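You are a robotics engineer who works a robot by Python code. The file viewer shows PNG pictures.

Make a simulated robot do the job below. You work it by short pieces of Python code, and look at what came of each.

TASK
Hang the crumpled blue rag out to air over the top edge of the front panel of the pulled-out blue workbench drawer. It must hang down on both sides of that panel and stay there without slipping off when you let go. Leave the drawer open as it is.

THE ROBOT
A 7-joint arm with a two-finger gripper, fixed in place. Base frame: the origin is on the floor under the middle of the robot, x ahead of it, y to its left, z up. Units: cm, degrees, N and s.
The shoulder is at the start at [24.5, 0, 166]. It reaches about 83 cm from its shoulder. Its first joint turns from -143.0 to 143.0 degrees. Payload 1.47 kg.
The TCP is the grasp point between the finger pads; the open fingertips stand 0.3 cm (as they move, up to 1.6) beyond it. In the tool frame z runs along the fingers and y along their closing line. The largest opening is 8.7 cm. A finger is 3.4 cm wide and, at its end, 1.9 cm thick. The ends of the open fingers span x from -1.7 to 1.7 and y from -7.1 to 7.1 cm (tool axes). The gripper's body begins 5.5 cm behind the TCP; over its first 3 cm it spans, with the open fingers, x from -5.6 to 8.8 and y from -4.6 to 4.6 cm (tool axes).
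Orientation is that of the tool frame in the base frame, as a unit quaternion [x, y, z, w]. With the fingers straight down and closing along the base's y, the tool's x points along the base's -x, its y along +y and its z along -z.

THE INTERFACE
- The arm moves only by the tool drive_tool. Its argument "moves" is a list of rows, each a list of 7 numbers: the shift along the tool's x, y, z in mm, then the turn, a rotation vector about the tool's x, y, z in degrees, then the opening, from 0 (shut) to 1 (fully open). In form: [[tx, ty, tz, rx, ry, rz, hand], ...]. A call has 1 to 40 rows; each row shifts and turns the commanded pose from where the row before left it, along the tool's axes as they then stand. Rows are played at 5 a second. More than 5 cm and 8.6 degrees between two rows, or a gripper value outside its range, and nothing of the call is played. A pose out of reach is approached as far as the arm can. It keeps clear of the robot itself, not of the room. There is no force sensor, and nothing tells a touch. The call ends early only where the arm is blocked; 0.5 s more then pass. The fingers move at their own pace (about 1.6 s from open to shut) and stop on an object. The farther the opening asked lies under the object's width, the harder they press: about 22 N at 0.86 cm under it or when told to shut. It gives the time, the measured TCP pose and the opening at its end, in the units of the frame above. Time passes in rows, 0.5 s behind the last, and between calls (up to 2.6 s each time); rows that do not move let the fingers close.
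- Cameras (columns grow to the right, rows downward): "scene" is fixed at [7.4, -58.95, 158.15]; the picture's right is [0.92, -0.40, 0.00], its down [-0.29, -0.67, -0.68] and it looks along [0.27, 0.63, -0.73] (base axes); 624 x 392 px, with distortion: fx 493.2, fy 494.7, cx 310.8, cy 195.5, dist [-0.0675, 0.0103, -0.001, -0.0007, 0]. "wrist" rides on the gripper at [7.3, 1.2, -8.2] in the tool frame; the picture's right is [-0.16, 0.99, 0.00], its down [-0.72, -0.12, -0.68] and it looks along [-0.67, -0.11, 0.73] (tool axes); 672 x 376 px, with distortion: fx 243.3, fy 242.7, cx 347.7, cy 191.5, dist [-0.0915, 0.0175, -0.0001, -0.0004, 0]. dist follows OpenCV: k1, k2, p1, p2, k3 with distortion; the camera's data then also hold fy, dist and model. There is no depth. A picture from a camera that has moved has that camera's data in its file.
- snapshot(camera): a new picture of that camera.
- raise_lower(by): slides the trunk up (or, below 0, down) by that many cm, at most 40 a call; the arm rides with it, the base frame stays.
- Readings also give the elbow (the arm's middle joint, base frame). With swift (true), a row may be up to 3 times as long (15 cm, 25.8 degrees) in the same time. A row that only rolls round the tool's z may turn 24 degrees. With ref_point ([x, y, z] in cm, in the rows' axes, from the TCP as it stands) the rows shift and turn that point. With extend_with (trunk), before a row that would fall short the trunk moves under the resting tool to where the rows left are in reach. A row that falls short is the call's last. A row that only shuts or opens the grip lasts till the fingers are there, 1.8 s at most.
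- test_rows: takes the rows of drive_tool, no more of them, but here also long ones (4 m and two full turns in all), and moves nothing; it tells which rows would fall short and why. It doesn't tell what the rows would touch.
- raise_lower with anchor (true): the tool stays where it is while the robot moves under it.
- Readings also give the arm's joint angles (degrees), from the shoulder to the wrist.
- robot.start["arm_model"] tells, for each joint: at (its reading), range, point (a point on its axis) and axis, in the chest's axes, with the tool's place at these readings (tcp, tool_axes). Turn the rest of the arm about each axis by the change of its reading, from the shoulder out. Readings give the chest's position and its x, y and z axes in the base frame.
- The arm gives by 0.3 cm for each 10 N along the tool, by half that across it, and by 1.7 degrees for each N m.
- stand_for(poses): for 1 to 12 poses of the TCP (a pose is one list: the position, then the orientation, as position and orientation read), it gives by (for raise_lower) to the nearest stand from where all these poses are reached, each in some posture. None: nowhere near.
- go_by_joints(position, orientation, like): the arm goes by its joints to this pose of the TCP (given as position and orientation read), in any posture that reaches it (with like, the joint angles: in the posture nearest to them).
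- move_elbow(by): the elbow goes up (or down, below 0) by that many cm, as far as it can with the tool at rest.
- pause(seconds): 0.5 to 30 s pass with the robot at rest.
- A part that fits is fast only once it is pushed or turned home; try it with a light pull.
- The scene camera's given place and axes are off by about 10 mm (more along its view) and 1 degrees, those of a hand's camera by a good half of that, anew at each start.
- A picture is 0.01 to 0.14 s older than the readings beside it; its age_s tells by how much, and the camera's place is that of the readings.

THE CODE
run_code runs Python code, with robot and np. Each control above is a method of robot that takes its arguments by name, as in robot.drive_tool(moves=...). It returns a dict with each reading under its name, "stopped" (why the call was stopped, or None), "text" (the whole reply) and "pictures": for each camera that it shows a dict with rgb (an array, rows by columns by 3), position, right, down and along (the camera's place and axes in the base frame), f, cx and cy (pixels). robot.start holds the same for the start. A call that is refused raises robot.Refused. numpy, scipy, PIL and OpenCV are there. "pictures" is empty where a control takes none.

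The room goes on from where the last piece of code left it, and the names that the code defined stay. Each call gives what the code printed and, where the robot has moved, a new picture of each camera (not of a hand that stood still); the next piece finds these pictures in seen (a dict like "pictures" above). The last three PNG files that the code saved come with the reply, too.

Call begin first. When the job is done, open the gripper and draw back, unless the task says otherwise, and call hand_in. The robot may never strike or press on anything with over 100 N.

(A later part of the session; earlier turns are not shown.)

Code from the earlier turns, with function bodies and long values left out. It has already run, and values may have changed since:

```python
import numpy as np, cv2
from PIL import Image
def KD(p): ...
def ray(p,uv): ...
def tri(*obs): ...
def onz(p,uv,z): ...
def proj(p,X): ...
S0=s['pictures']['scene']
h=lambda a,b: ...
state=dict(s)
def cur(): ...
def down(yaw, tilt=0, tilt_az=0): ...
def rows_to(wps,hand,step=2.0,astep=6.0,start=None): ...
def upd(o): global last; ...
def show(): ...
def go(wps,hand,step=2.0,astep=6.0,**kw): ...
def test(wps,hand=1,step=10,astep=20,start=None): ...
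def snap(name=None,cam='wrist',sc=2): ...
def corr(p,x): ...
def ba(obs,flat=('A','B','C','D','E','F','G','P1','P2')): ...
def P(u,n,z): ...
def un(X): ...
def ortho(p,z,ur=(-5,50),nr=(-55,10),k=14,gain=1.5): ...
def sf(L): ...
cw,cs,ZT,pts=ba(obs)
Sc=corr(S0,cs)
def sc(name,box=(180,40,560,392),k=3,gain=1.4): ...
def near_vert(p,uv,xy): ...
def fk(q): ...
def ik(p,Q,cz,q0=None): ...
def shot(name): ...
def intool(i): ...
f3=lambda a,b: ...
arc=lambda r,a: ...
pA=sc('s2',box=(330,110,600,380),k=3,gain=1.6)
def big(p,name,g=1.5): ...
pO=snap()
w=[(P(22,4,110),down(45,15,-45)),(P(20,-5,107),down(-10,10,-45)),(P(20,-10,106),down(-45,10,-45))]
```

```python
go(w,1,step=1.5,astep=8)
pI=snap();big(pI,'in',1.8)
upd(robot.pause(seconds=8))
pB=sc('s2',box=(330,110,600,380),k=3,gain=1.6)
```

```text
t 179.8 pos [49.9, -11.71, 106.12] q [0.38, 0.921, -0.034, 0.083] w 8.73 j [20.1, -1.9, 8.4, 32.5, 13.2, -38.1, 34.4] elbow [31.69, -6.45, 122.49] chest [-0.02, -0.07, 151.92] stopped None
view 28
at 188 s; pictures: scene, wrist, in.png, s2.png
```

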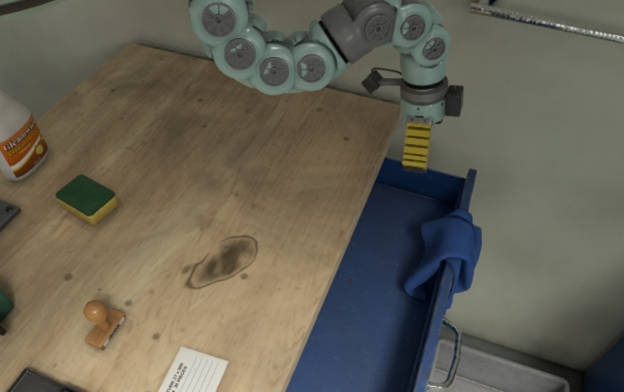

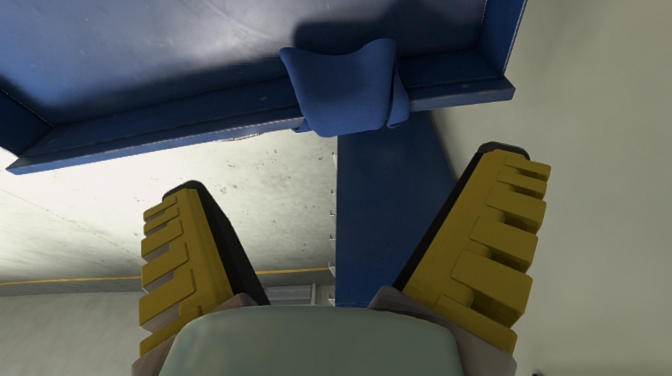

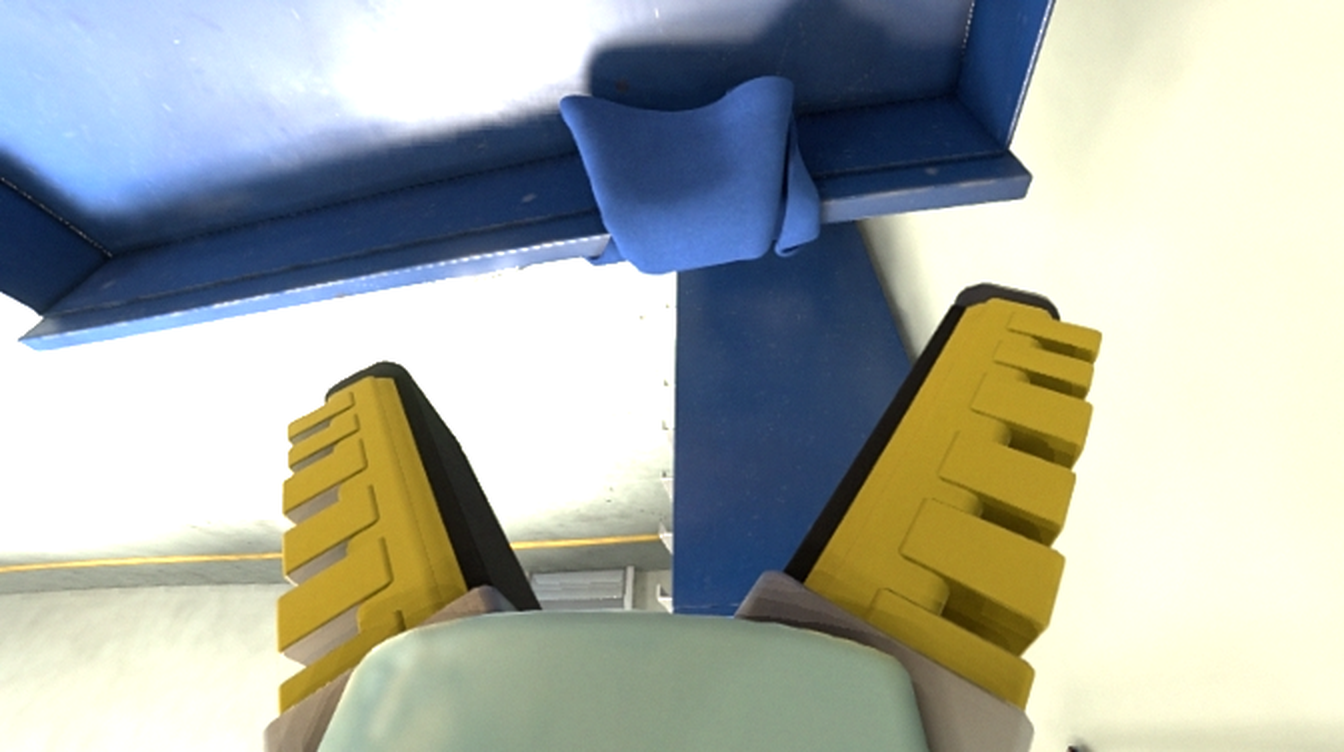

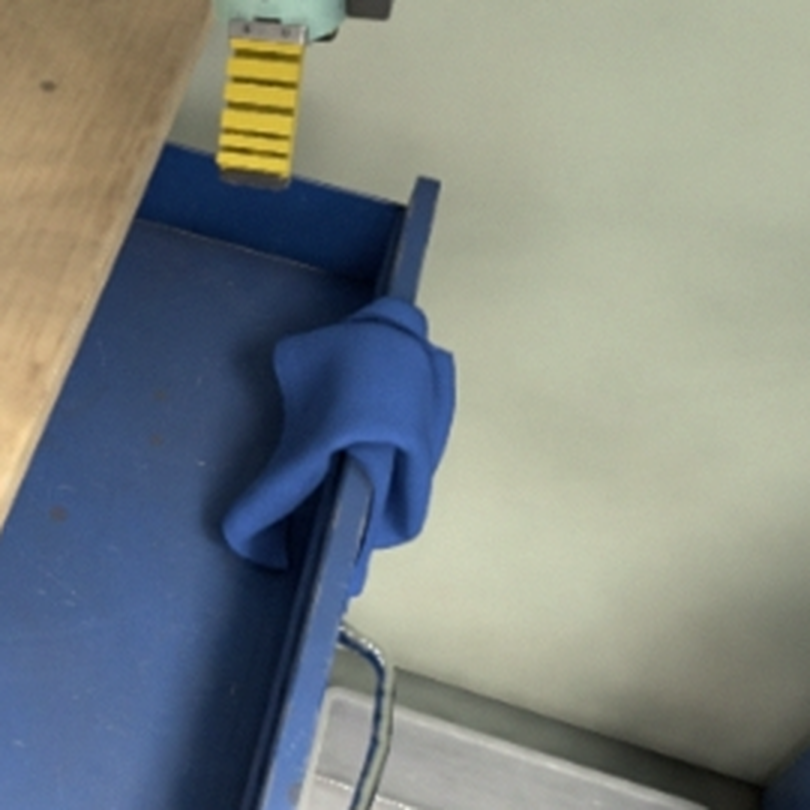

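```python
g=lambda a,b:(330+(a+.5)/3-.5,110+(b+.5)/3-.5)
cI,cO=corr(pI,cw),corr(pO,cw)
for n,L in {'inner near':[(cI,h(562,100)),(Sc,g(224,528))],'inner far':[(cI,h(780,77)),(Sc,g(274,350))],'outer low':[(cO,h(715,292)),(Sc,g(415,542))],'outer corner':[(cO,h(905,341)),(Sc,g(343,612))],'panel corner':[(cI,h(1026,197)),(Sc,g(440,181))]}.items():
    X,e=tri(*L);print(n,un(X),e)
upd(robot.raise_lower(by=16));upd(robot.pause(seconds=3));show()
pC=snap(cam='scene')
a,b=[cv2.cvtColor(q['rgb'],cv2.COLOR_RGB2GRAY)[200:315,395:490].astype(np.float32) for q in (pA,pC)]
print('rag shift px',cv2.phaseCorrelate(a,b))
Image.fromarray(np.hstack([S0['rgb'],pC['rgb']])).save('cmp.png')
```

```text
inner near [28.58 -6.68 78.25] [0.02, 0.02]
inner far [14.66 -6.71 80.3 ] [0.32, 0.32]
outer low [20.24  5.73 71.42] [0.13, 0.13]
outer corner [33.12  1.46 80.42] [0.01, 0.01]
panel corner [-0.18  0.76 85.52] [0.03, 0.03]
t 193.2 pos [49.91, -11.68, 122.09] q [0.379, 0.921, -0.033, 0.082] w 8.73 j [20.0, -1.9, 8.5, 32.5, 13.5, -38.0, 34.4] elbow [31.69, -6.49, 138.67] chest [0.16, 0.08, 168.06] stopped None
rag shift px ((0.005974219021126714, 0.00175047119400773), 0.9999160087770886)
at 193 s; pictures: scene, wrist, cmp.png
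```

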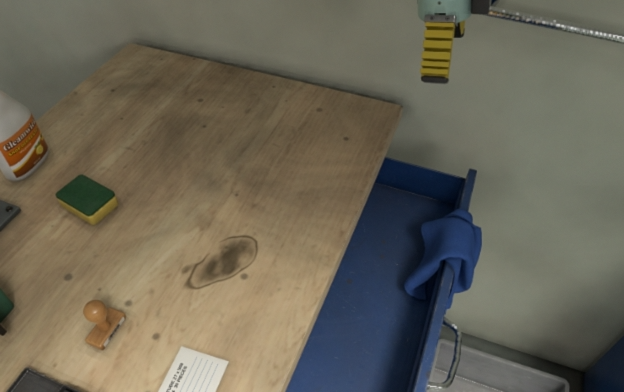

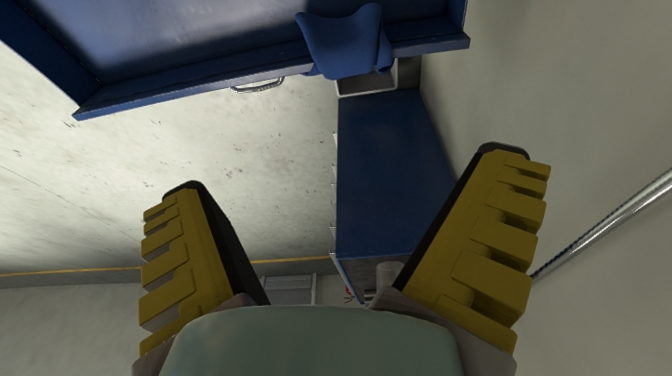

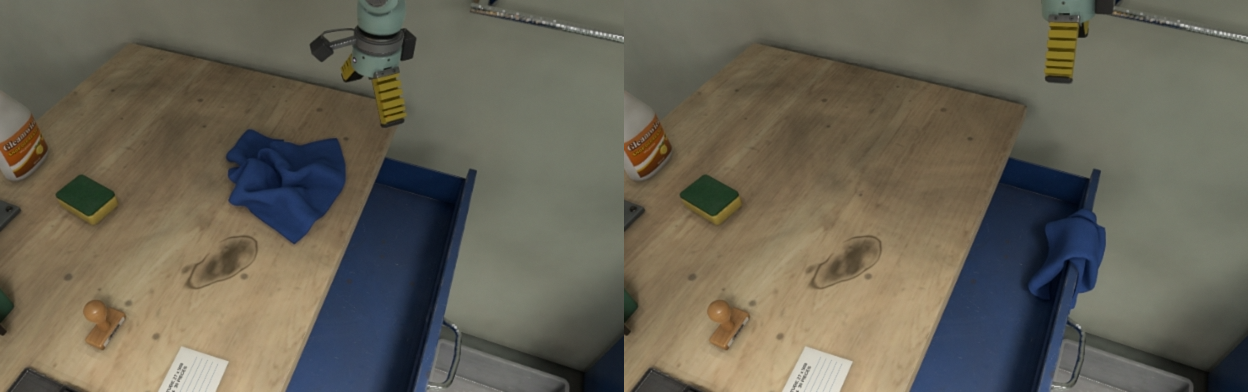

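Request:
hand_in()

```text
Handed in.
```

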